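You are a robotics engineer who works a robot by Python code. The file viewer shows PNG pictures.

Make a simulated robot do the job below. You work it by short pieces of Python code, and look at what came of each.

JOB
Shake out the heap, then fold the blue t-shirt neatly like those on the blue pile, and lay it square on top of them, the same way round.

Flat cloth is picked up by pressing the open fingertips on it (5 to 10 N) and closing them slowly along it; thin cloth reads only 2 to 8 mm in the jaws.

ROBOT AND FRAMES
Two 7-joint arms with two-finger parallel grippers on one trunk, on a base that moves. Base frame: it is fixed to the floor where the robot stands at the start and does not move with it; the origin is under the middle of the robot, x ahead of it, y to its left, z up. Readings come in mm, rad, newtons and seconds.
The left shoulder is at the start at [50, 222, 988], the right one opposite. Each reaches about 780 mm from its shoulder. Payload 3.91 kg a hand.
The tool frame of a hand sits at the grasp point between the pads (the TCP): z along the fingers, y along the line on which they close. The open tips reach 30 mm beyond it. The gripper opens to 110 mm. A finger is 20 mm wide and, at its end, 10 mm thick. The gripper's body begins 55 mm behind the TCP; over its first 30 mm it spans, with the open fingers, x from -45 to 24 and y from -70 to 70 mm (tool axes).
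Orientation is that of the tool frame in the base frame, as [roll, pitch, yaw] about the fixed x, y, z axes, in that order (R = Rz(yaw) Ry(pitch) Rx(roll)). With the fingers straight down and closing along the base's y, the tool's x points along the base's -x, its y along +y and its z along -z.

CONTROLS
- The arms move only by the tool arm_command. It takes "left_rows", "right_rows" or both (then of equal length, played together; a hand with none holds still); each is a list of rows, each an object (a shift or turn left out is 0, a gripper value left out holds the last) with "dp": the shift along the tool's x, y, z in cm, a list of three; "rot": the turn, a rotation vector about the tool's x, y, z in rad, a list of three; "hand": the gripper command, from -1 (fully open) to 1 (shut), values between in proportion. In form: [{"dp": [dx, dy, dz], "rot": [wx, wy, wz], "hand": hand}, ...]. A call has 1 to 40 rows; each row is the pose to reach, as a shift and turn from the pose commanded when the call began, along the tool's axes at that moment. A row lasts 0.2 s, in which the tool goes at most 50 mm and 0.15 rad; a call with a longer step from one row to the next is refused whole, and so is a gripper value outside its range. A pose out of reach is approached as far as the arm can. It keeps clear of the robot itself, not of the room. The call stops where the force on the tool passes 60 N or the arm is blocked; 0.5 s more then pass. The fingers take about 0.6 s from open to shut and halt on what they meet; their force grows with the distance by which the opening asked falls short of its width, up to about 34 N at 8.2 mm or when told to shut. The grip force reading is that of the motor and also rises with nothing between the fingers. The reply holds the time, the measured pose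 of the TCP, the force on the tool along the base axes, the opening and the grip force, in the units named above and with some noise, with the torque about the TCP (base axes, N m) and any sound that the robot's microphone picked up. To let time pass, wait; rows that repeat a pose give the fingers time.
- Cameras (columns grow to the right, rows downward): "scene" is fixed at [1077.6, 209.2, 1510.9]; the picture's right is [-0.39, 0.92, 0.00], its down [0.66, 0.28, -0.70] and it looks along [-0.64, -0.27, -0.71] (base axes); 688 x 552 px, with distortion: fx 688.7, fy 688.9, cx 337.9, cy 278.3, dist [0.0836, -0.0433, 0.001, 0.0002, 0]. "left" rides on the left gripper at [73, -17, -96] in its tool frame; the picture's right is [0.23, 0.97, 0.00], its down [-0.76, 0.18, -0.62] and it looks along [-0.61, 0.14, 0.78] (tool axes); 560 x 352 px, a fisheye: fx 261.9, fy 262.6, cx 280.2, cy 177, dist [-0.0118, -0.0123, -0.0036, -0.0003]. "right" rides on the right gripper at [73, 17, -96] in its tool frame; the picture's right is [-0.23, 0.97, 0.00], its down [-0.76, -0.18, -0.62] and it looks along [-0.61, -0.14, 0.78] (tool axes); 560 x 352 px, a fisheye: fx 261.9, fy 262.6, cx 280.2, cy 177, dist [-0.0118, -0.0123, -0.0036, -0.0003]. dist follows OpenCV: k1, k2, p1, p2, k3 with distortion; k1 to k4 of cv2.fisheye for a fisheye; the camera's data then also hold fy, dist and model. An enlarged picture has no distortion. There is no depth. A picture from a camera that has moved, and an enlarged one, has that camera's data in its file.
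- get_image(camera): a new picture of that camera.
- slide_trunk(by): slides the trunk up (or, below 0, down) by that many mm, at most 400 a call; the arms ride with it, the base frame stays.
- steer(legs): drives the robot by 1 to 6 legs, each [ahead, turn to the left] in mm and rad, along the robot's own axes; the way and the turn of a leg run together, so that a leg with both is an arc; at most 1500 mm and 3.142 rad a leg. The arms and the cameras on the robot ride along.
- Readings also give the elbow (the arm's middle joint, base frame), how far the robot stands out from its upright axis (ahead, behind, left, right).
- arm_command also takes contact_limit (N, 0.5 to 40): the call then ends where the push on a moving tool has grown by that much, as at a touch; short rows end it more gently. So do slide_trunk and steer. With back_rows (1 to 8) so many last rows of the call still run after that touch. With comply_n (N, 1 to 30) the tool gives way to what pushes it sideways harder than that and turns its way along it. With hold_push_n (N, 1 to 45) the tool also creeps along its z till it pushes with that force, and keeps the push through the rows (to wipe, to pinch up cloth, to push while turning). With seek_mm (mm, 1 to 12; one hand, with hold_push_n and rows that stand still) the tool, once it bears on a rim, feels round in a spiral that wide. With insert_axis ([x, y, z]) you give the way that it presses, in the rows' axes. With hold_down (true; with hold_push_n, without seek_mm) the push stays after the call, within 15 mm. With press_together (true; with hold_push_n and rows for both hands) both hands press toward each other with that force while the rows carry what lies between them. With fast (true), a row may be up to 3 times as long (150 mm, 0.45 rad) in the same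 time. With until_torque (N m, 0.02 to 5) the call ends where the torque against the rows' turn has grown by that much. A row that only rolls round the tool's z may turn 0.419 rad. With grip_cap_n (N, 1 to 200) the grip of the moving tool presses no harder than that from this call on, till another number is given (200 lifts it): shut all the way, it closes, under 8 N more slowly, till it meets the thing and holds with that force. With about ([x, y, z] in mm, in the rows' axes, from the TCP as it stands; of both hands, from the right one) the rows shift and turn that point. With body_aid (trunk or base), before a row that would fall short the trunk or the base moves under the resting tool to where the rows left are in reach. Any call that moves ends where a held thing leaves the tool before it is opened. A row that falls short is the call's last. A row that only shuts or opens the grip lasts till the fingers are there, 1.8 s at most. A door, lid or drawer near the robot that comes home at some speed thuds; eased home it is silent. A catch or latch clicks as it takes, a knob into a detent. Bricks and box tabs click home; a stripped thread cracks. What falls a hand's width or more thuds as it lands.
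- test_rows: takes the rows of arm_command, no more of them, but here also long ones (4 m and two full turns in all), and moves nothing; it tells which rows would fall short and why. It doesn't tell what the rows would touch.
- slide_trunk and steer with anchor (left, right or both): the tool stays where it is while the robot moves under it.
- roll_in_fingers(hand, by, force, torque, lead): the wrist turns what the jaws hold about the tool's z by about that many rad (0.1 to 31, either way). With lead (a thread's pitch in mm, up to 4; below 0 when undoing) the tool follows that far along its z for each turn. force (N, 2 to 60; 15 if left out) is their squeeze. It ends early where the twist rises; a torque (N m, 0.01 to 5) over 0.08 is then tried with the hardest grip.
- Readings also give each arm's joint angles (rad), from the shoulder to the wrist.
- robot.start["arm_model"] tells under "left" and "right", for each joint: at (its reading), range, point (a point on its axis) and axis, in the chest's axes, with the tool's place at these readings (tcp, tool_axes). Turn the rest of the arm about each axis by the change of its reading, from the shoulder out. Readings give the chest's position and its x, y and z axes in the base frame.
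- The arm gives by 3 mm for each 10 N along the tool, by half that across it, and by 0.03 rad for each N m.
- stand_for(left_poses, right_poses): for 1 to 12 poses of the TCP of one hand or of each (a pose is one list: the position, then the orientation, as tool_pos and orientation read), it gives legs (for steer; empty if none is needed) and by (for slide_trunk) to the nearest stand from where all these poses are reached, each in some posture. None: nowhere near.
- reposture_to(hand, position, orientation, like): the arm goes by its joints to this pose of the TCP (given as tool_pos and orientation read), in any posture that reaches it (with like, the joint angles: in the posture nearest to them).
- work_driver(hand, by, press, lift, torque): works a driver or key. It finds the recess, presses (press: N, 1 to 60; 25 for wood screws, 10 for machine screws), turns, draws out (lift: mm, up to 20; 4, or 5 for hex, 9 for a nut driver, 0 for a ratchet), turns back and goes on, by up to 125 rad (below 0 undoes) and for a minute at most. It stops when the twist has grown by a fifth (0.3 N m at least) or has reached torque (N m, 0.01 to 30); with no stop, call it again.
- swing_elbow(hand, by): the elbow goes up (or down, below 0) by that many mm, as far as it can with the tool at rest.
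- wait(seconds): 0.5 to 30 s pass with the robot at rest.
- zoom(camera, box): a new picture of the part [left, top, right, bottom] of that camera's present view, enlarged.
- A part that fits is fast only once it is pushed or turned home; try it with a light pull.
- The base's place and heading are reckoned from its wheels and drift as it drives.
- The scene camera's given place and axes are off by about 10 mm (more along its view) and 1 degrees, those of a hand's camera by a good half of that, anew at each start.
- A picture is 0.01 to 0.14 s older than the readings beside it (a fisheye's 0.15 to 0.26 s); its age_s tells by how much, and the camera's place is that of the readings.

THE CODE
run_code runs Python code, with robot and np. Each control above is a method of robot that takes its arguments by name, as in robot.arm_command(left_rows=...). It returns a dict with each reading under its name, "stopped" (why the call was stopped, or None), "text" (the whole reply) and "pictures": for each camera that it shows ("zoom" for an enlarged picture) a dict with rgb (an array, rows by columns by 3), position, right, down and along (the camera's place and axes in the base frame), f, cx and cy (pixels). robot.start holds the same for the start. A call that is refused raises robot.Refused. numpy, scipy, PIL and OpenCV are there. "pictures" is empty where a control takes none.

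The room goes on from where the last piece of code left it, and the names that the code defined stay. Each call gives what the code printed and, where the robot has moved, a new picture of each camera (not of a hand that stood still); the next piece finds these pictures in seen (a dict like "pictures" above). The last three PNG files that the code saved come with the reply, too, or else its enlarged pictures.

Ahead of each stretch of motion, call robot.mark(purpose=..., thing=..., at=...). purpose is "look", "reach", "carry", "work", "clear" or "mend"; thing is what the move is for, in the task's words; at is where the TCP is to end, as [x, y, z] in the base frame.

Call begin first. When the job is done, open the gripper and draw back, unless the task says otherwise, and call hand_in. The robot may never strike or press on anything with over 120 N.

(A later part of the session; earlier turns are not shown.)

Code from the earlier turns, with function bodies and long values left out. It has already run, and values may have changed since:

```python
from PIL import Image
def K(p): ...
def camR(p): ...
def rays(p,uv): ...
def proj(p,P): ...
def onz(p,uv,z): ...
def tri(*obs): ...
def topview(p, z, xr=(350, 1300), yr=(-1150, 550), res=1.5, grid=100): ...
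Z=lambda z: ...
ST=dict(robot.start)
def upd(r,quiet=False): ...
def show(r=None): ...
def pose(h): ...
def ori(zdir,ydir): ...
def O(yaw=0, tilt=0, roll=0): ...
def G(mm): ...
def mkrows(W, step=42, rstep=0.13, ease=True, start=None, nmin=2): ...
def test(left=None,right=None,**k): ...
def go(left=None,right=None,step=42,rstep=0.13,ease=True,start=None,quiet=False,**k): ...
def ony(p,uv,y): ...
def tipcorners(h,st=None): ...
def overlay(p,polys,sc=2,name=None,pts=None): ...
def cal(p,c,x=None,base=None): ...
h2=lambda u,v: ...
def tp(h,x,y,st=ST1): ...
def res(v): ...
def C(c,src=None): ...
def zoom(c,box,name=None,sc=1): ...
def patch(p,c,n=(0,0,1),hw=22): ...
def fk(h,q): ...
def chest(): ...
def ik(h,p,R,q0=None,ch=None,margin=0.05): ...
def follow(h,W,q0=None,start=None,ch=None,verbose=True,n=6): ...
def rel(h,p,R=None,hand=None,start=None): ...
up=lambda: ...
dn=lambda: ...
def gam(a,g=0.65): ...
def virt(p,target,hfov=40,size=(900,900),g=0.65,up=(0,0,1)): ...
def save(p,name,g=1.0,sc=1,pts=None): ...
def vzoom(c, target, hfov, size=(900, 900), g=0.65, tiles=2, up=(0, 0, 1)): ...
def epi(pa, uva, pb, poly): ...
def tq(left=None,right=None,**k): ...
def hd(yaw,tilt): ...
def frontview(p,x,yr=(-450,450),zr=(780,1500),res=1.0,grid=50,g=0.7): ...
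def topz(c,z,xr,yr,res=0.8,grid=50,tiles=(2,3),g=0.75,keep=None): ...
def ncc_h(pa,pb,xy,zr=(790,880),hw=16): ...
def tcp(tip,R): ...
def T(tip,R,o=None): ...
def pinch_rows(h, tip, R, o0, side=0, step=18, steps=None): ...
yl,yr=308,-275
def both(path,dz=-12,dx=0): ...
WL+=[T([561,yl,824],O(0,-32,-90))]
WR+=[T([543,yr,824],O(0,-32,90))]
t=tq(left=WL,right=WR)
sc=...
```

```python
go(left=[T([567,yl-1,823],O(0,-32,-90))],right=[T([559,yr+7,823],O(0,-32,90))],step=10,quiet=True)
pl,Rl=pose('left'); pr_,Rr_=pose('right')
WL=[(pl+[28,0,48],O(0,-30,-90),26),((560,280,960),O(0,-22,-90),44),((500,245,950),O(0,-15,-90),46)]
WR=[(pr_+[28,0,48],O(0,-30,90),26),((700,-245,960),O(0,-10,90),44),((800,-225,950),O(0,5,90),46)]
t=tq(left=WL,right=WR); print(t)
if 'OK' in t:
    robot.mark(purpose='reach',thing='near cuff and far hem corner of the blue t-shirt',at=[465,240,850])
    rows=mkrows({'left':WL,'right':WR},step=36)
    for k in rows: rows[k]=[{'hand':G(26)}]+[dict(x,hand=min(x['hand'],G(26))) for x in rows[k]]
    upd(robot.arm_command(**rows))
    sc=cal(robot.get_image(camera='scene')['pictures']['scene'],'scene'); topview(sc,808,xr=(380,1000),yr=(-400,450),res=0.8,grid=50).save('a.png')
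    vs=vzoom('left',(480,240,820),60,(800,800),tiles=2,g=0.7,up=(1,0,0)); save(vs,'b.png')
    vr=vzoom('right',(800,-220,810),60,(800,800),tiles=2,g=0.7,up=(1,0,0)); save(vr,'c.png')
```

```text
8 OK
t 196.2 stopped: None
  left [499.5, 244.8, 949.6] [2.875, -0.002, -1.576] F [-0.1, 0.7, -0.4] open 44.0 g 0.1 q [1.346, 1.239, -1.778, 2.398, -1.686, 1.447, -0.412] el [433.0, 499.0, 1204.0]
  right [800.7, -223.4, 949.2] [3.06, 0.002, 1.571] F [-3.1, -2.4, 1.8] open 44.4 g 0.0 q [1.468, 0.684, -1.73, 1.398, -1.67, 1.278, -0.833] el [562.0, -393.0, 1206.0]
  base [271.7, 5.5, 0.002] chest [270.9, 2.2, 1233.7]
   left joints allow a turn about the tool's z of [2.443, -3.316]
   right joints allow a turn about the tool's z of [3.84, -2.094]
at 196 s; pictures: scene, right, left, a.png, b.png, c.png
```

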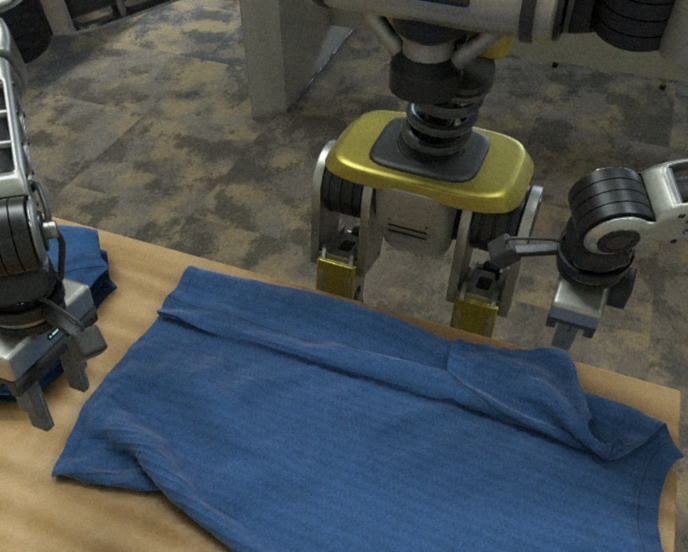

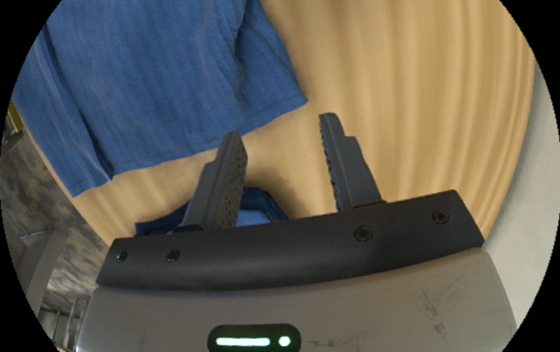

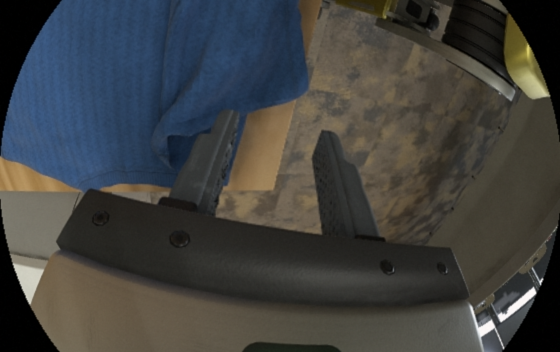

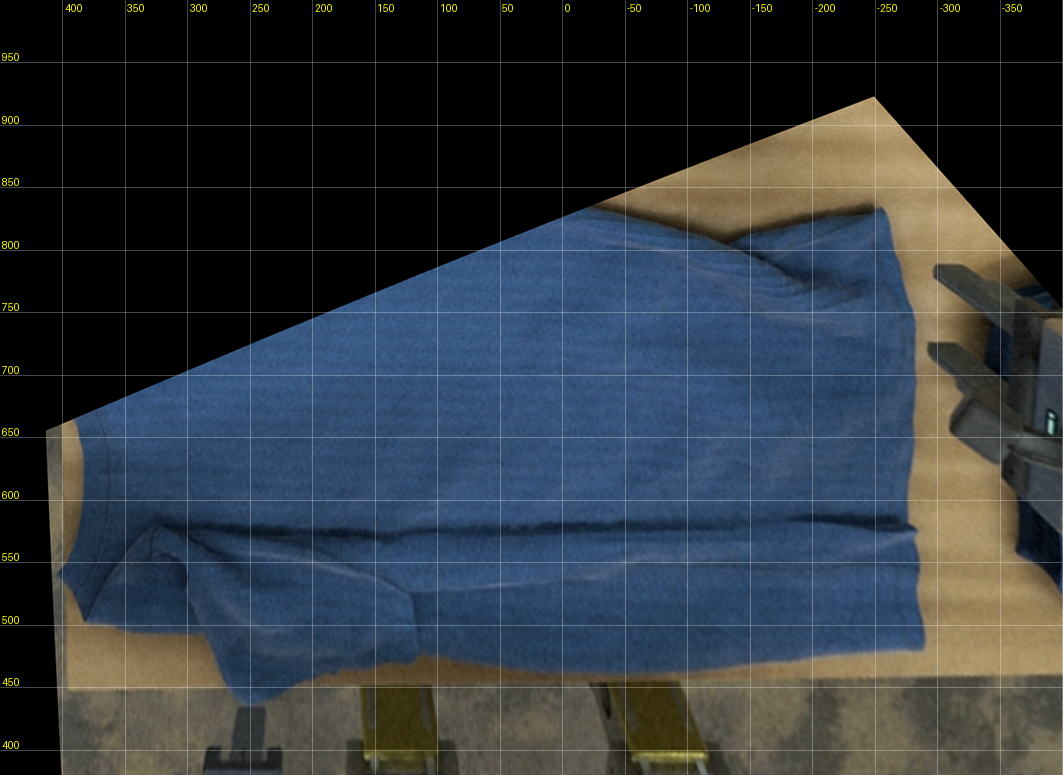

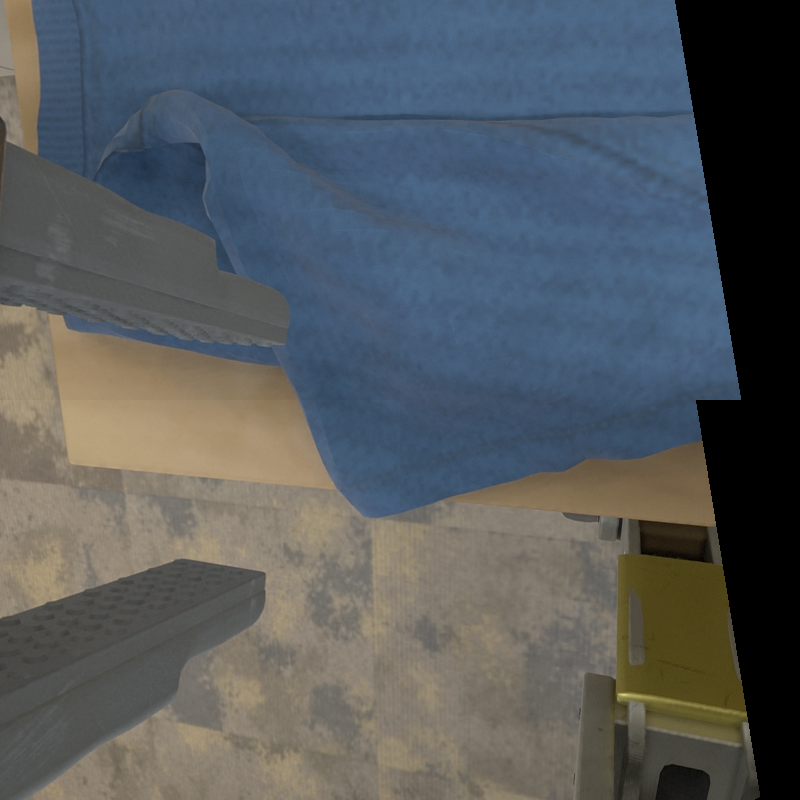

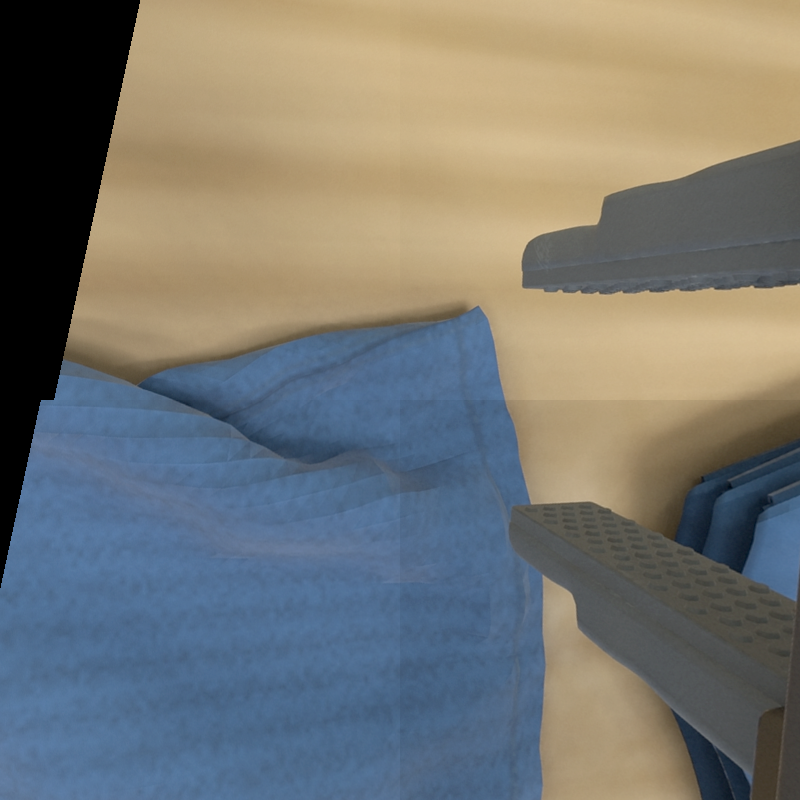

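```python
scn=C('scene')
print('cuff',tri((vs,(372,517)),(scn,(562,348))),onz(vs,[(372,517),(305,410),(520,472),(280,364)],810))
print('hem',tri((vr,(478,306)),(scn,(52,474))),onz(vr,[(478,306),(400,324),(490,330)],805))
```

```text
cuff (array([429. , 254.3, 803.7]), [1.8, 1.8]) [[430.917 253.947 810.   ]
 [470.816 279.915 810.   ]
 [454.606 199.431 810.   ]
 [487.793 289.352 810.   ]]
hem (array([ 834.6, -249.4,  815.5]), [1.4, 1.4]) [[ 835.247 -252.366  805.   ]
 [ 827.785 -221.471  805.   ]
 [ 826.246 -257.353  805.   ]]
at 196 s; pictures: none, as the robot has not moved
```

```python
RL_=O(0,0,0); RR_=O(0,0,90)
tL=np.array([465,264,0.]); tR=np.array([816,-234,0.])
WL=[T(tL+[8,-4,872],O(25,-6,0),44),T(tL+[0,0,814],RL_,44)]; WR=[T(tR+[0,0,865],RR_,42),T(tR+[0,0,814],RR_,42)]
t=tq(left=WL,right=WR); print(t)
if 'OK' in t:
    go(left=WL,right=WR,quiet=True)
    r=go(left=[T(tL+[0,0,795],RL_)],right=[T(tR+[0,0,795],RR_)],step=3,ease=False,contact_limit=5)
```

```text
14 OK
t 201.2 stopped: stopped in row 7 (right hand): the force on the tool changed by as much as was asked; the commanded pose now lies on the row's line, as far along as the tool got
  left [466.7, 263.7, 833.0] [-3.14, 0.004, -3.14] F [-1.6, -0.6, 3.9] open 44.0 g 0.0 q [1.073, 1.269, -2.084, 2.368, -2.482, 1.072, -1.749] el [409.0, 503.0, 1174.0]
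  right [816.1, -234.1, 832.6] [3.14, -0.002, 1.569] F [-0.4, -2.8, 3.5] open 41.4 g 0.1 q [1.243, 0.489, -1.737, 0.955, -1.63, 1.143, -1.068] el [577.0, -343.0, 1143.0]
  base [271.7, 5.5, 0.002] chest [270.9, 2.1, 1233.2]
   left joints allow a turn about the tool's z of [1.396, -4.887]
   right joints allow a turn about the tool's z of [4.014, -1.92]
   stopped in row 7 (right hand) the force on the tool changed by as much as was asked; the commanded pose now lies on the row's line, as far along as the tool got
at 201 s; pictures: scene, right, left
```

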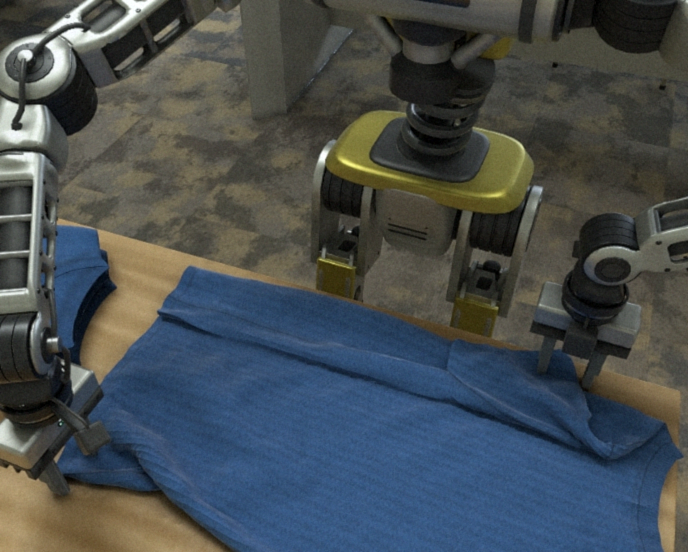

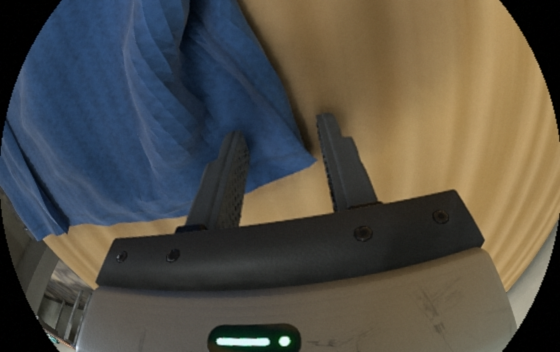

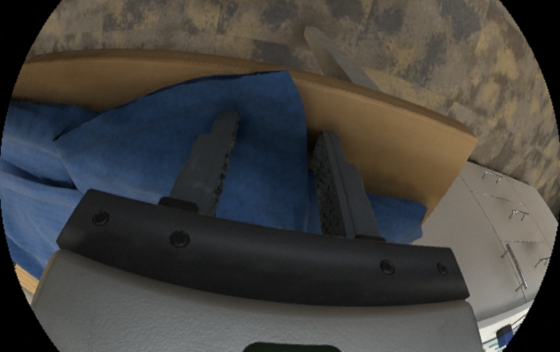

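```python
cl=[{'hand':G(o)} for o in (43,30,16)]+[{'hand':1}]
upd(robot.arm_command(left_rows=cl,right_rows=cl,hold_push_n=6))
WL=[T([480,258,870],O(0,-5,0)),T([545,250,920],O(0,-12,0))]
WR=[T([822,-245,822],O(0,3,90)),T([826,-264,830],O(0,8,90))]
t=tq(left=WL,right=WR); print(t)
if 'OK' in t:
    robot.mark(purpose='work',thing='near sleeve: turn it onto the back',at=[700,235,850])
    go(left=WL,right=WR,step=28)
```

```text
t 202.9 stopped: None
  left [465.5, 263.7, 832.6] [-3.138, 0.004, -3.142] F [-1.8, -0.4, 5.3] open 3.3 g 34.0 q [1.07, 1.271, -2.084, 2.367, -2.485, 1.066, -1.751] el [409.0, 503.0, 1174.0]
  right [815.7, -234.1, 832.2] [-3.136, -0.002, 1.578] F [-2.2, -1.3, 7.9] open 3.0 g 34.0 q [1.241, 0.482, -1.735, 0.942, -1.627, 1.15, -1.084] el [577.0, -341.0, 1142.0]
  base [271.7, 5.5, 0.002] chest [270.4, 2.0, 1233.3]
   left_mean force [-1.43, -1.02, 5.25]
   right_mean force [-1.62, -1.97, 5.46]
   left joints allow a turn about the tool's z of [1.396, -4.887]
   right joints allow a turn about the tool's z of [4.014, -1.92]
5 OK
t 205.3 stopped: None
  left [551.2, 250.6, 947.6] [3.138, -0.211, -3.14] F [-1.5, 0.2, 0.4] open 3.3 g 34.1 q [1.41, 1.178, -1.789, 2.25, -1.665, 1.428, -2.061] el [452.0, 491.0, 1208.0]
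  right [821.7, -264.2, 858.2] [2.999, -0.002, 1.566] F [0.2, 0.5, 0.5] open 3.0 g 34.1 q [1.288, 0.649, -1.744, 1.162, -1.733, 1.045, -0.981] el [558.0, -385.0, 1161.0]
  base [271.7, 5.5, 0.002] chest [270.9, 2.1, 1233.3]
   left joints allow a turn about the tool's z of [0.873, -5.061]
   right joints allow a turn about the tool's z of [4.014, -1.92]
at 205 s; pictures: scene, right, left
```

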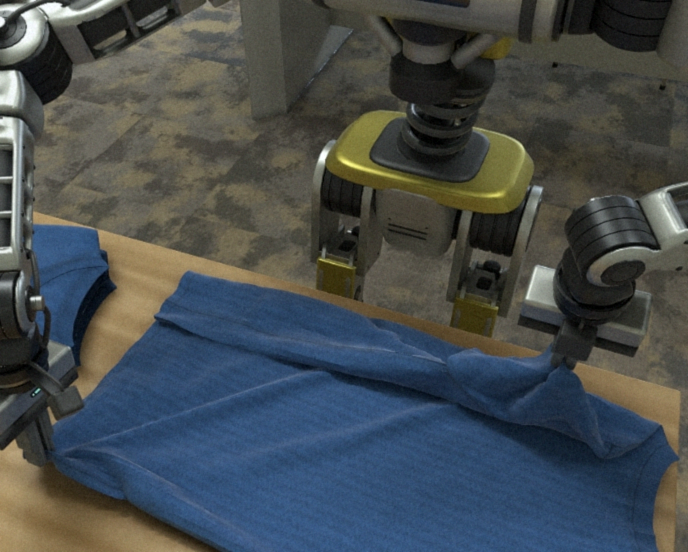

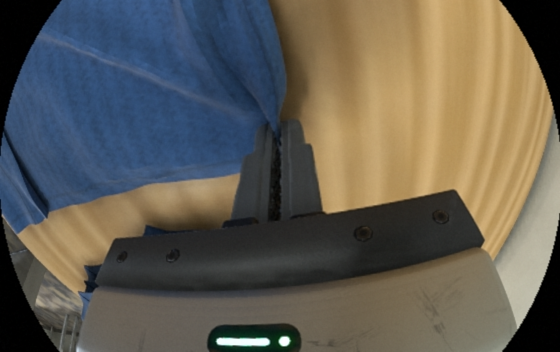

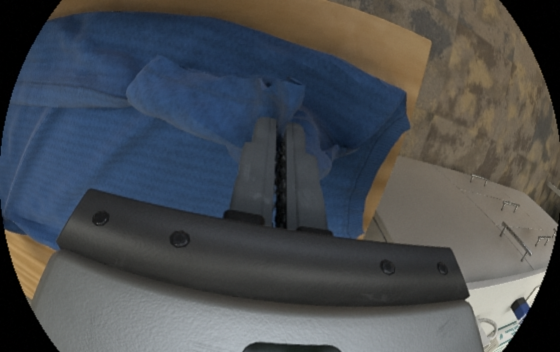

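```python
WL=[T([620,240,885],O(0,-20,0)),T([682,232,822],O(0,-26,0))]
WR=[T([816,-262,826],O(0,8,90)),T([808,-260,820],O(0,8,90))]
t=tq(left=WL,right=WR); print(t)
if 'OK' in t:
    go(left=WL,right=WR,step=28,quiet=True)
    pl,Rl=pose('left')
    WL=[(pl+[25,0,55],O(0,-22,0),28),((740,290,1010),O(-10,0,0),44)]
    t=tq(left=WL); print(t)
    robot.mark(purpose='reach',thing='far shoulder of the blue t-shirt',at=[835,320,833])
    rows=mkrows({'left':WL},step=36); rows['left_rows']=[{'hand':G(28)}]+[dict(x,hand=min(x['hand'],G(28))) for x in rows['left_rows']]
    upd(robot.arm_command(**rows))
    sc=cal(robot.get_image(camera='scene')['pictures']['scene'],'scene'); topview(sc,808,xr=(380,1000),yr=(-400,450),res=0.8,grid=50).save('a.png')
    topz('left',803,(620,1060),(-60,440),0.6,tiles=(2,2)).save('b.png')
```

```text
6 OK
6 OK
t 210.6 stopped: None
  left [740.7, 290.4, 1010.0] [3.14, 0.0, 2.962] F [-0.6, -1.6, 0.5] open 45.1 g 0.1 q [1.602, 0.963, -1.721, 1.655, -1.564, 1.447, -2.628] el [508.0, 457.0, 1235.0]
  right [804.2, -259.9, 849.7] [3.004, 0.002, 1.573] F [1.4, -1.8, 0.8] open 3.0 g 34.1 q [1.278, 0.682, -1.761, 1.248, -1.772, 1.033, -0.92] el [552.0, -393.0, 1159.0]
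  base [271.7, 5.5, 0.002] chest [271.0, 2.1, 1232.5]
   left joints allow a turn about the tool's z of [0.349, -5.585]
at 211 s; pictures: scene, right, left, a.png, b.png
```

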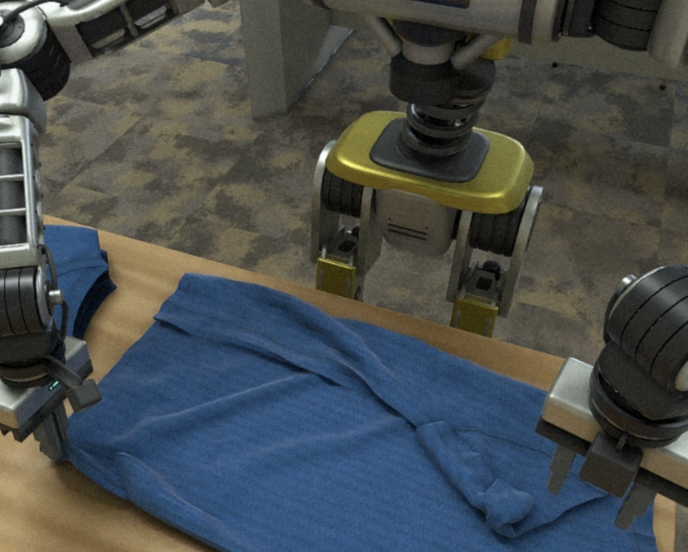

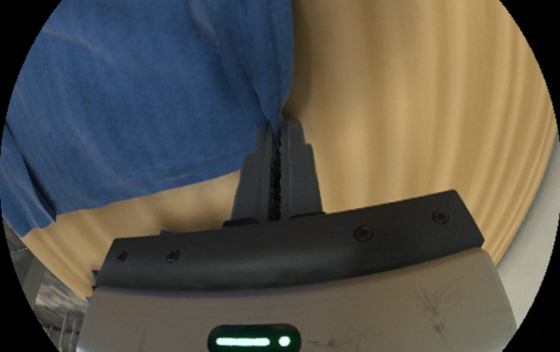

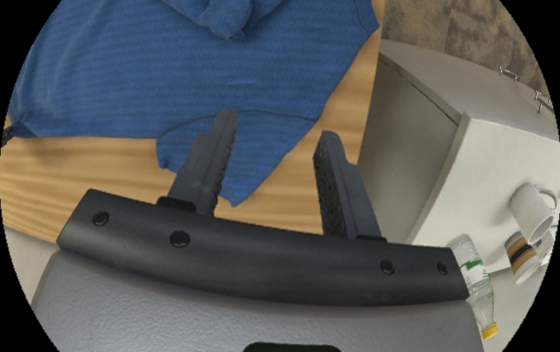

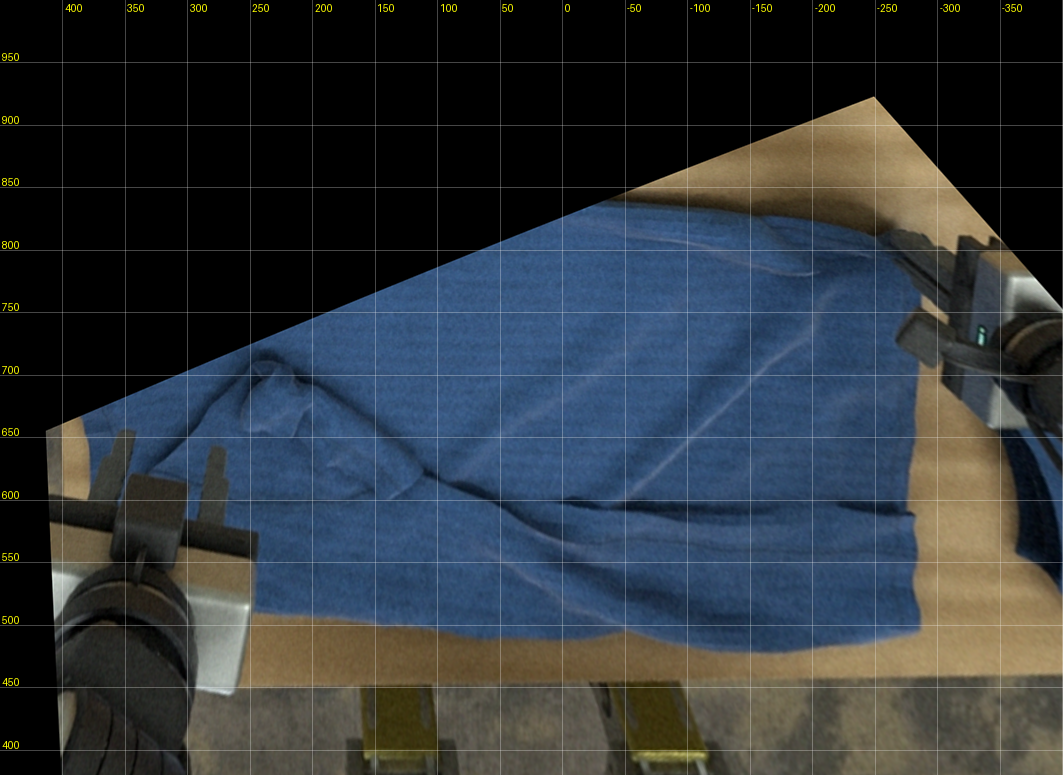

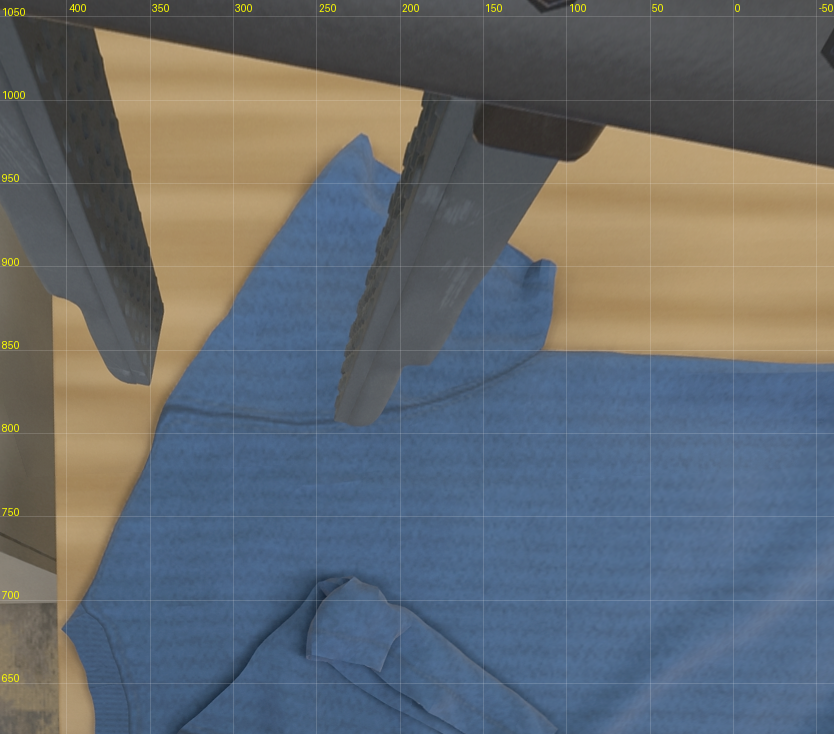

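```python
def OT(tiltdir_yaw,tilt,yaw): # fingers leaning toward a heading, with the hand's yaw given apart
    return O(tiltdir_yaw,tilt,-(yaw-tiltdir_yaw))
RL_=OT(5,9,120); ax=RL_.apply([0,1,0]); print(ax)
tL=np.array([881,280,0.])
WL=[T([820,285,930],OT(5,5,55),44),T(tL+[0,0,860],OT(5,9,112),44),T(tL+[0,0,818],RL_,44)]
t=tq(left=WL+[T(tL+[0,0,800],RL_)]); print(t); follow('left',WL+[T(tL+[0,0,800],RL_)])
```

```text
[-0.855 -0.499 -0.142]
20 OK
    [ 1.49  0.76 -1.72  1.3  -1.63  1.28 -1.62] 0.0 el [ 551.  414. 1211.] wr [ 801.  283. 1149.]
    [ 1.34  0.51 -1.7   0.85 -1.64  1.11 -0.81] 0.0 el [ 583.  352. 1167.] wr [ 847.  277. 1077.]
    [ 1.25  0.44 -1.69  0.7  -1.63  1.04 -0.73] 0.0 el [ 585.  332. 1143.] wr [ 847.  277. 1035.]
    [ 1.22  0.4  -1.69  0.62 -1.62  1.01 -0.78] 0.0 el [ 585.  320. 1132.] wr [ 847.  277. 1017.]
at 211 s; pictures: scene
```

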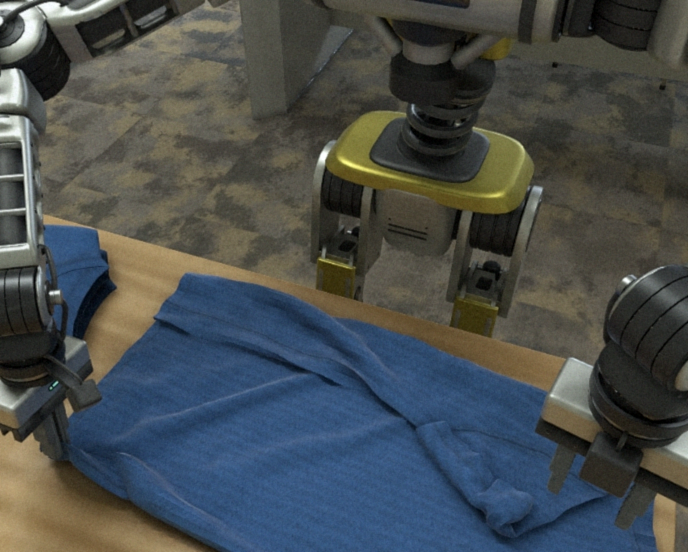

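```python
for lean in (0,6,12,18):
    RL_=OT(-60,lean,120); ax=RL_.apply([0,1,0])
    WL=[T([820,285,930],OT(-30,lean/2,55),44),T(tL+[0,0,860],OT(-60,lean,112),44),T(tL+[0,0,818],RL_,44)]
    t=tq(left=WL+[T(tL+[0,0,798],RL_)]); print(lean,ax,t)
    if 'OK' in t: break
if 'OK' in t:
    go(left=WL,rstep=0.145,quiet=True)
    r=go(left=[T(tL+[0,0,795],RL_)],step=3,ease=False,contact_limit=5)
```

```text
0 [-0.866 -0.5    0.   ] 20 left hand would fall short: row 19, 20 (row 19: the arm is stretched; short by 28.0 mm and 0.087 rad; the last pose is in reach with the trunk moved by -50.0 mm; with bod
6 [-0.866 -0.5   -0.   ] 20 left hand would fall short: row 20 (row 20: joint 4 at its end (1 is at the shoulder); short by 18.0 mm and 0.0 rad; the last pose is in reach with the trunk moved by -50
12 [-0.866 -0.5   -0.   ] 20 OK
t 216.3 stopped: stopped in row 7 (left hand): the force on the tool changed by as much as was asked; the commanded pose now lies on the row's line, as far along as the tool got
  left [877.8, 285.7, 833.9] [-3.142, -0.216, -1.047] F [-0.7, 0.1, 2.1] open 44.4 g 0.7 q [1.183, 0.307, -1.517, 0.284, -1.4, 1.105, -1.157] el [590.0, 295.0, 1125.0]
  right [804.0, -259.9, 849.5] [3.004, 0.002, 1.573] F [-0.8, -2.7, 0.0] open 3.0 g 34.0 q [1.278, 0.682, -1.761, 1.248, -1.772, 1.033, -0.92] el [552.0, -393.0, 1159.0]
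  base [271.7, 5.5, 0.002] chest [270.9, 1.9, 1233.0]
   left joints allow a turn about the tool's z of [1.745, -4.189]
   stopped in row 7 (left hand) the force on the tool changed by as much as was asked; the commanded pose now lies on the row's line, as far along as the tool got
at 216 s; pictures: scene, left
```

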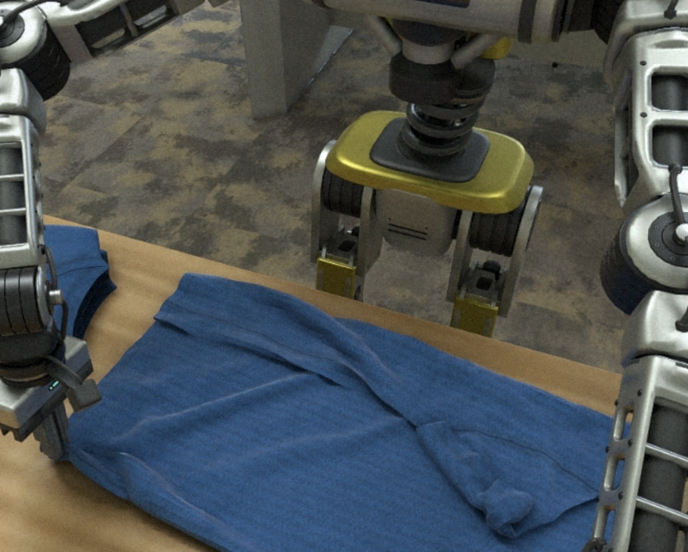

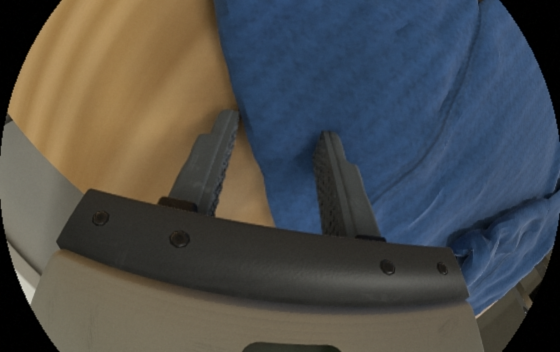

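```python
cl=[{'dp':[0,(44-o)/20*0.8,0],'hand':G(o)} for o in (44,35,26,17)]+[{'dp':[0,1.7,0],'hand':1}]*2
upd(robot.arm_command(left_rows=cl,hold_push_n=6))
if ST['left_opening']>1.2:
    WL=[T([835,271,860],OT(-20,10,108)),T([768,270,908],OT(0,12,92))]
    WR=[T([796,-260,840],O(0,12,90)),T([768,-260,856],O(0,16,90))]
    t=tq(left=WL,right=WR); print(t)
    if 'OK' in t:
        robot.mark(purpose='work',thing='blue t-shirt: fold the far side in',at=[612,270,858])
        go(left=WL,right=WR,step=26)
```

```text
t 217.7 stopped: None
  left [864.3, 277.2, 833.6] [-3.135, -0.213, -1.047] F [-0.2, 0.6, 6.2] open 2.2 g 28.9 q [1.18, 0.452, -1.564, 0.604, -1.456, 1.054, -0.962] el [577.0, 336.0, 1128.0]
  right [803.8, -259.8, 849.7] [3.002, 0.002, 1.573] F [-0.8, -2.7, 0.0] open 3.0 g 34.3 q [1.276, 0.682, -1.761, 1.246, -1.772, 1.033, -0.92] el [552.0, -393.0, 1159.0]
  base [271.7, 5.5, 0.002] chest [270.5, 2.0, 1233.0]
   left joints allow a turn about the tool's z of [1.92, -4.014]
6 OK
t 219.5 stopped: None
  left [761.7, 269.1, 935.6] [-2.937, -0.007, -1.539] F [-1.3, 0.3, 0.6] open 2.2 g 28.5 q [1.421, 0.93, -1.735, 1.686, -1.852, 1.159, -0.702] el [513.0, 451.0, 1201.0]
  right [760.2, -260.1, 885.0] [2.866, -0.004, 1.574] F [1.7, 0.8, 1.6] open 3.0 g 33.8 q [1.323, 0.901, -1.784, 1.667, -2.011, 1.005, -0.644] el [513.0, -442.0, 1180.0]
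  base [271.7, 5.5, 0.002] chest [271.1, 2.1, 1233.0]
   left joints allow a turn about the tool's z of [2.269, -3.665]
   right joints allow a turn about the tool's z of [3.84, -2.443]
at 220 s; pictures: scene, right, left
```

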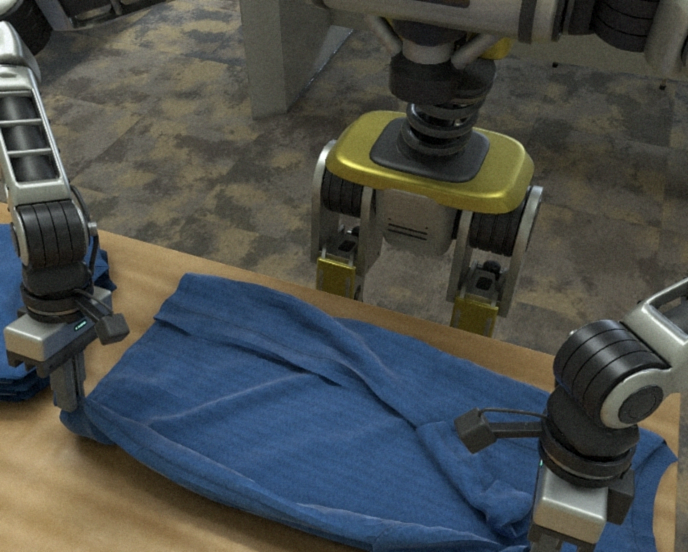

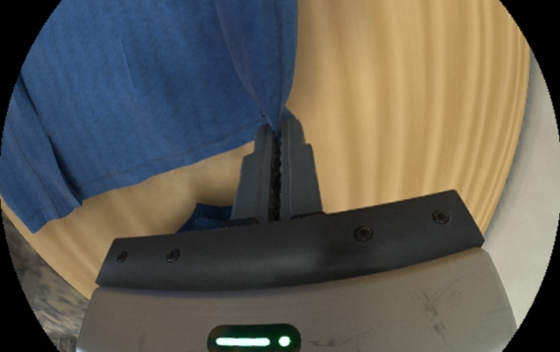

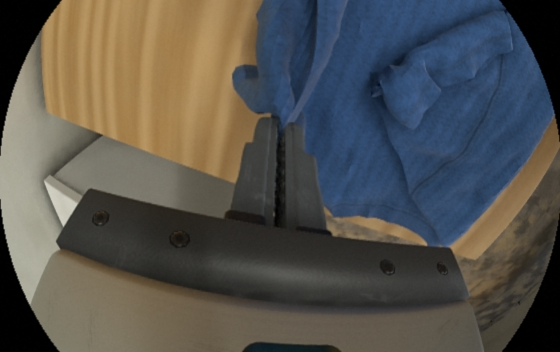

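```python
WL=[T([700,272,885],OT(0,22,90)),T([632,273,836],O(-6,30,-90))]
WR=[T([735,-262,845],O(0,24,90)),T([700,-262,822],O(6,30,90))]
t=tq(left=WL,right=WR); print(t)
if 'OK' in t:
    go(left=WL,right=WR,step=24)
    sc=cal(robot.get_image(camera='scene')['pictures']['scene'],'scene'); topview(sc,810,xr=(380,1000),yr=(-400,450),res=0.8,grid=50).save('a.png')
    topz('left',812,(480,860),(150,440),0.5,tiles=(2,1)).save('b.png')
    topz('right',812,(480,860),(-340,-100),0.5,tiles=(2,1)).save('c.png')
```

```text
5 OK
t 222.7 stopped: None
  left [617.0, 273.9, 861.7] [-2.618, 0.002, -1.669] F [-1.3, -1.9, 2.5] open 2.2 g 28.7 q [1.045, 1.274, -1.874, 2.229, -2.85, 0.894, -0.171] el [410.0, 503.0, 1175.0]
  right [685.2, -263.3, 847.9] [2.616, 0.002, 1.675] F [-0.6, -1.3, 1.0] open 3.0 g 33.6 q [1.103, 1.108, -1.833, 1.99, -2.677, 0.827, -0.279] el [452.0, -478.0, 1161.0]
  base [271.7, 5.5, 0.002] chest [271.1, 2.0, 1233.0]
   left joints allow a turn about the tool's z of [2.793, -3.316]
   right joints allow a turn about the tool's z of [4.538, -3.142]
at 223 s; pictures: scene, right, left, a.png, b.png, c.png
```

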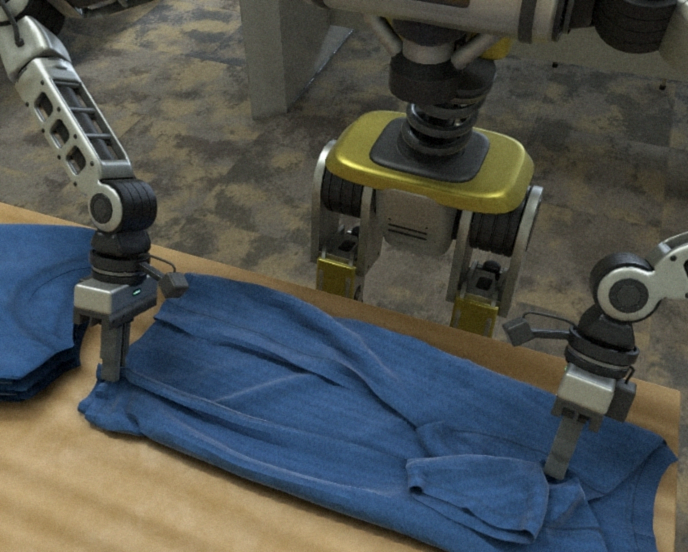

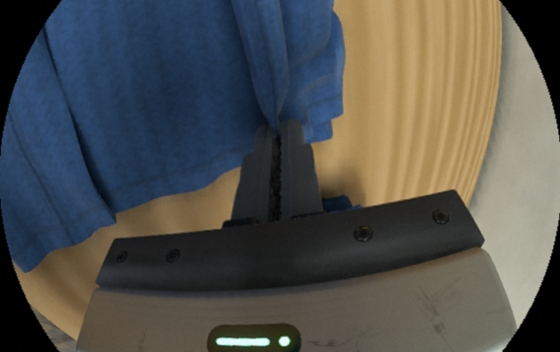

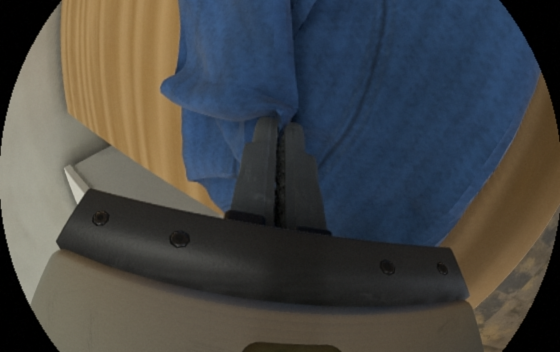

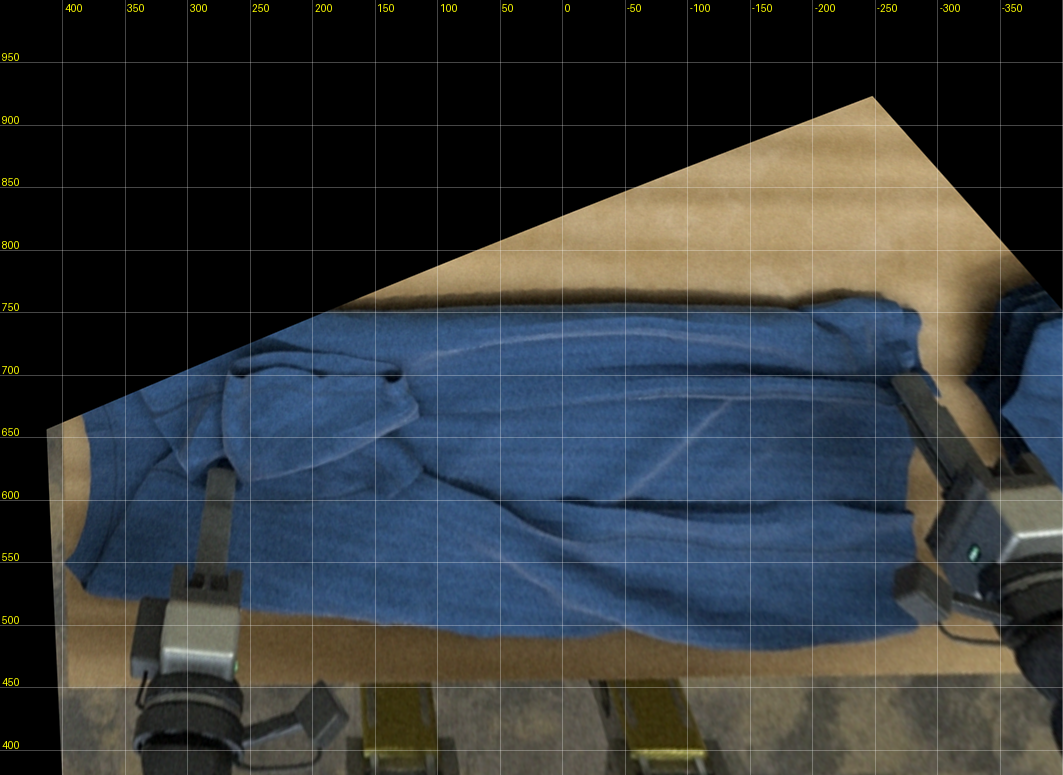

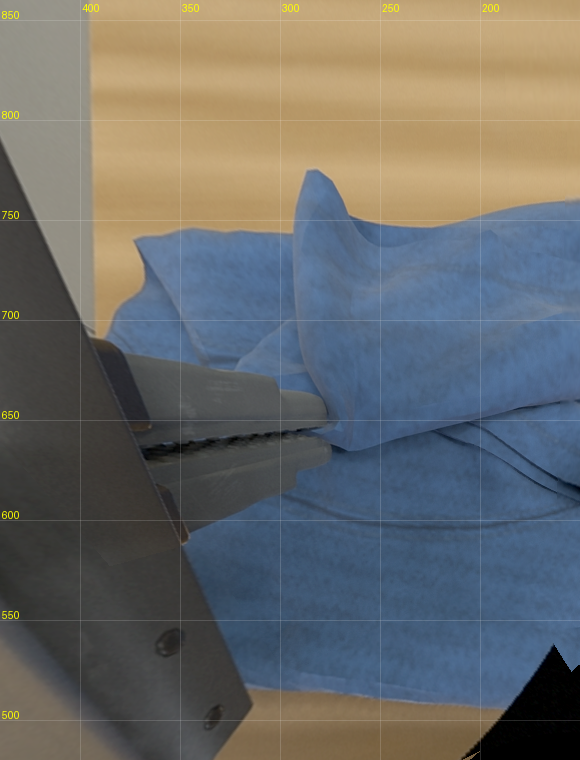

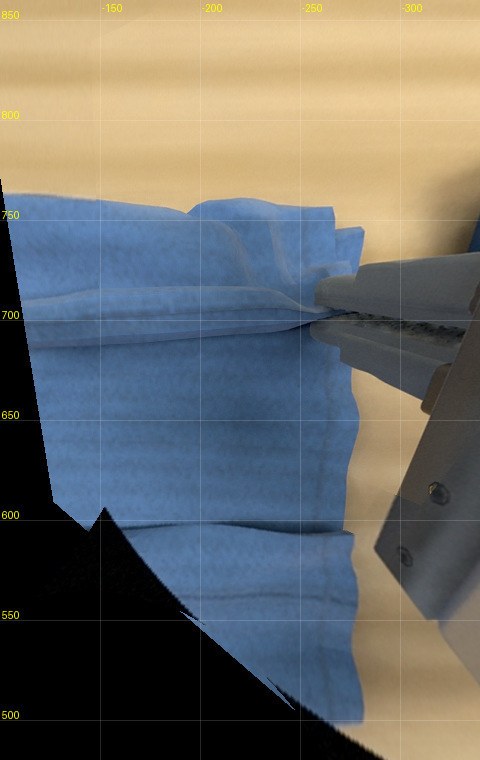

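```python
show()
pl,Rl=pose('left'); pr_,Rr_=pose('right')
WL=[(pl+[-18,0,50],O(-6,22,-90),26),((590,310,980),OT(0,0,50),40),((565,335,1000),O(0,-8,0),44)]
WR=[(pr_+[-22,0,50],O(6,26,90),26),((650,-230,970),O(0,8,60),40),((620,-160,1060),O(0,0,20),50)]
t=tq(left=WL,right=WR); print(t)
if 'OK' in t:
    robot.mark(purpose='clear',thing='blue t-shirt',at=[565,335,1000])
    rows=mkrows({'left':WL,'right':WR},step=36,rstep=0.145)
    for k in rows: rows[k]=[{'hand':G(26)}]+[dict(x,hand=min(x['hand'],G(26))) for x in rows[k]]
    upd(robot.arm_command(**rows))
    topz('right',810,(440,860),(-340,440),0.7).save('a.png')
    topz('left',810,(440,800),(80,440),0.45,tiles=(2,2)).save('b.png')
    vs=vzoom('left',(570,345,812),50,(800,800),tiles=2,g=0.7,up=(1,0,0)); save(vs,'c.png')
```

```text
t 222.7 stopped: None
  left [617.0, 273.9, 861.7] [-2.618, 0.002, -1.669] F [-1.3, -1.9, 2.5] open 2.2 g 28.7 q [1.045, 1.274, -1.874, 2.229, -2.85, 0.894, -0.171] el [410.0, 503.0, 1175.0]
  right [685.2, -263.3, 847.9] [2.616, 0.002, 1.675] F [-0.6, -1.3, 1.0] open 3.0 g 33.6 q [1.103, 1.108, -1.833, 1.99, -2.677, 0.827, -0.279] el [452.0, -478.0, 1161.0]
  base [271.7, 5.5, 0.002] chest [271.1, 2.0, 1233.0]
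   left joints allow a turn about the tool's z of [2.793, -3.316]
   left_mean force [-1.43, -1.02, 5.25]
   right_mean force [-1.62, -1.97, 5.46]
   right joints allow a turn about the tool's z of [4.538, -3.142]
   stopped in row 7 (left hand) the force on the tool changed by as much as was asked; the commanded pose now lies on the row's line, as far along as the tool got
   stopped in row 7 (right hand) the force on the tool changed by as much as was asked; the commanded pose now lies on the row's line, as far along as the tool got
15 OK
t 226.5 stopped: None
  left [565.3, 336.8, 999.3] [-3.136, -0.141, 3.136] F [0.7, -0.2, 0.6] open 42.5 g 0.0 q [1.538, 1.471, -1.71, 2.217, -1.578, 1.536, -2.402] el [371.0, 518.0, 1228.0]
  right [620.0, -159.7, 1059.5] [-3.138, 0.003, 2.793] F [0.2, -2.0, 1.3] open 50.3 g 0.0 q [1.716, 0.857, -1.672, 2.183, -1.491, 1.527, -1.475] el [528.0, -433.0, 1261.0]
  base [271.7, 5.5, 0.002] chest [270.9, 2.0, 1232.8]
   left joints allow a turn about the tool's z of [0.524, -5.411]
   right joints allow a turn about the tool's z of [4.538, -1.396]
at 227 s; pictures: scene, right, left, a.png, b.png, c.png
```

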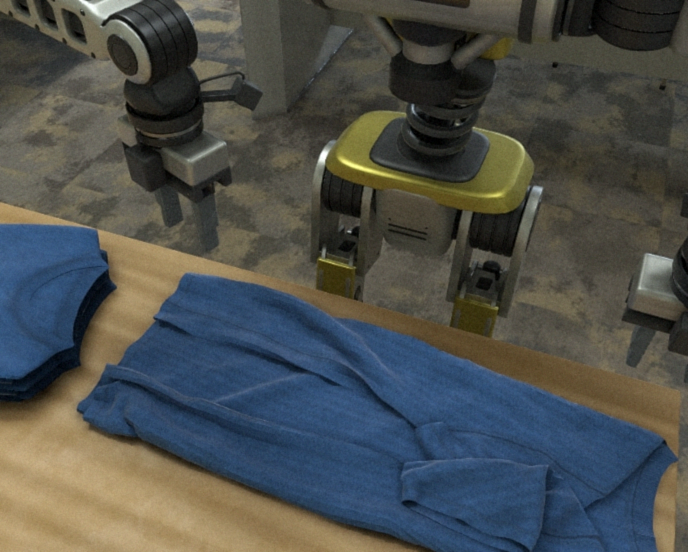

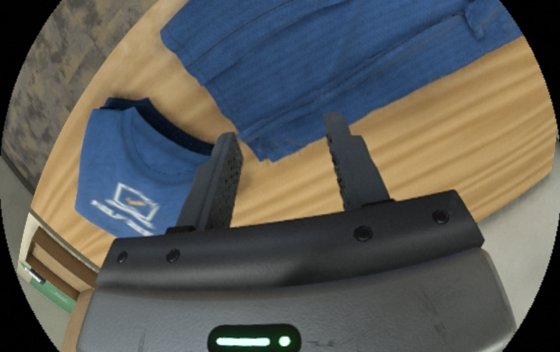

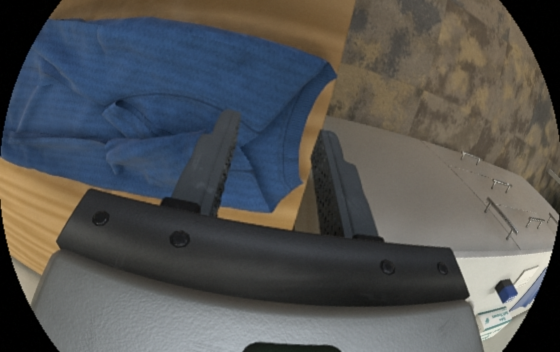

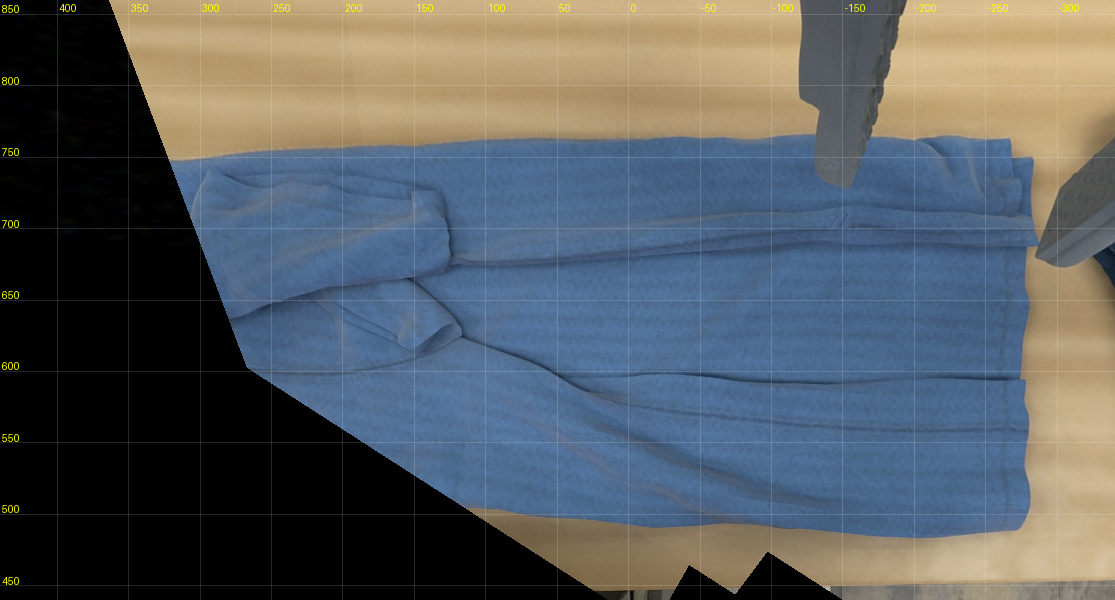

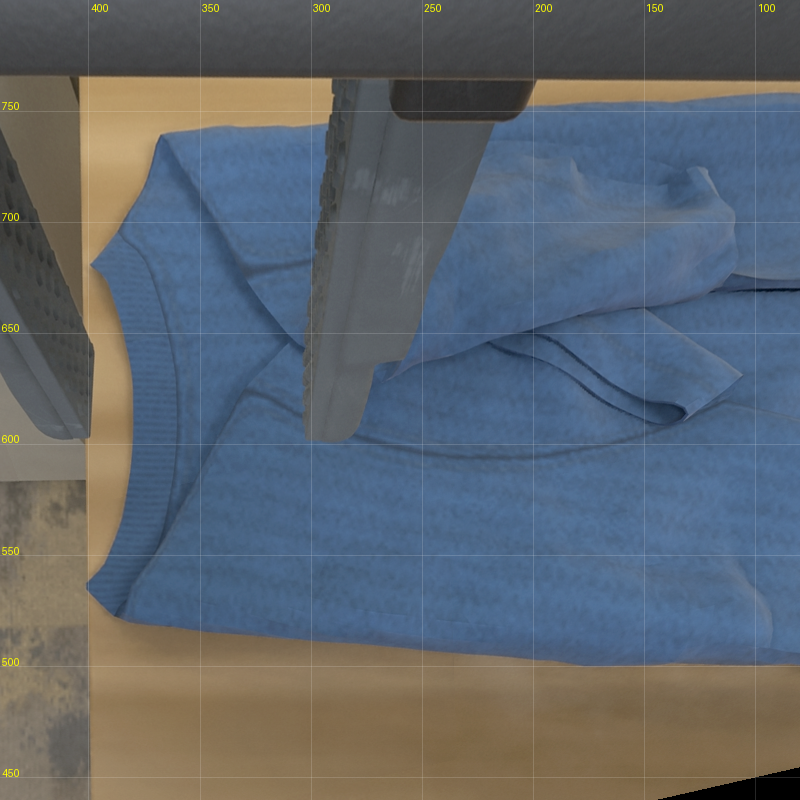

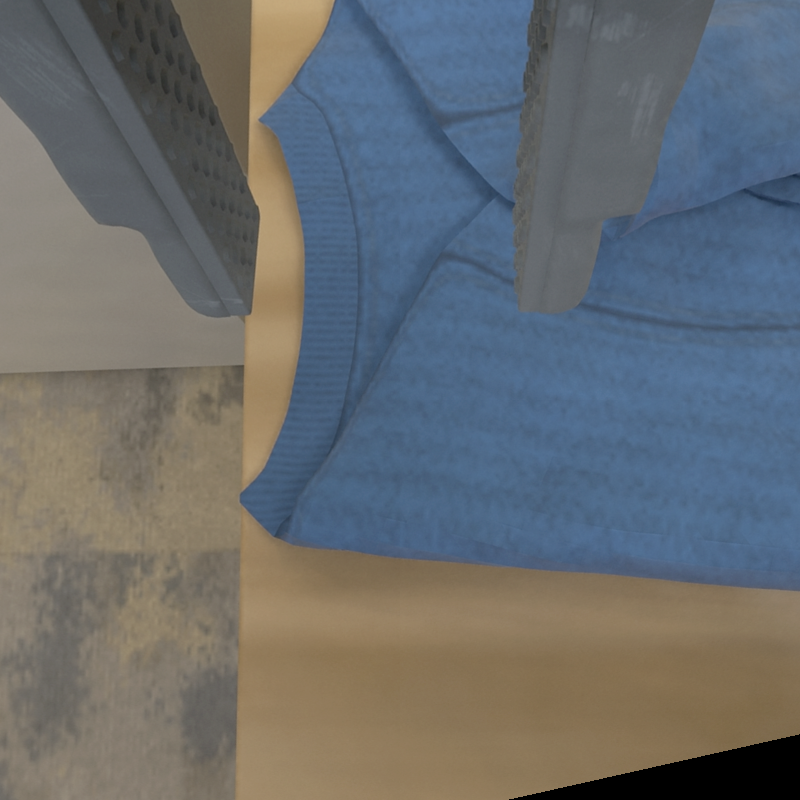

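```python
show()
```

```text
t 226.5 stopped: None
  left [565.3, 336.8, 999.3] [-3.136, -0.141, 3.136] F [0.7, -0.2, 0.6] open 42.5 g 0.0 q [1.538, 1.471, -1.71, 2.217, -1.578, 1.536, -2.402] el [371.0, 518.0, 1228.0]
  right [620.0, -159.7, 1059.5] [-3.138, 0.003, 2.793] F [0.2, -2.0, 1.3] open 50.3 g 0.0 q [1.716, 0.857, -1.672, 2.183, -1.491, 1.527, -1.475] el [528.0, -433.0, 1261.0]
  base [271.7, 5.5, 0.002] chest [270.9, 2.0, 1232.8]
   left joints allow a turn about the tool's z of [0.524, -5.411]
   left_mean force [-1.43, -1.02, 5.25]
   right_mean force [-1.62, -1.97, 5.46]
   right joints allow a turn about the tool's z of [4.538, -1.396]
   stopped in row 7 (left hand) the force on the tool changed by as much as was asked; the commanded pose now lies on the row's line, as far along as the tool got
   stopped in row 7 (right hand) the force on the tool changed by as much as was asked; the commanded pose now lies on the row's line, as far along as the tool got
at 227 s; pictures: none, as the robot has not moved
```

```python
topz('left',806,(420,850),(100,480),res=0.5).save('a.png')
topz('scene',806,(420,900),(-450,460),res=0.8).save('b.png')
Image.fromarray(robot.get_image(camera='scene')['pictures']['scene']['rgb']).save('c.png')
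```

```text
at 227 s; pictures: a.png, b.png, c.png
```

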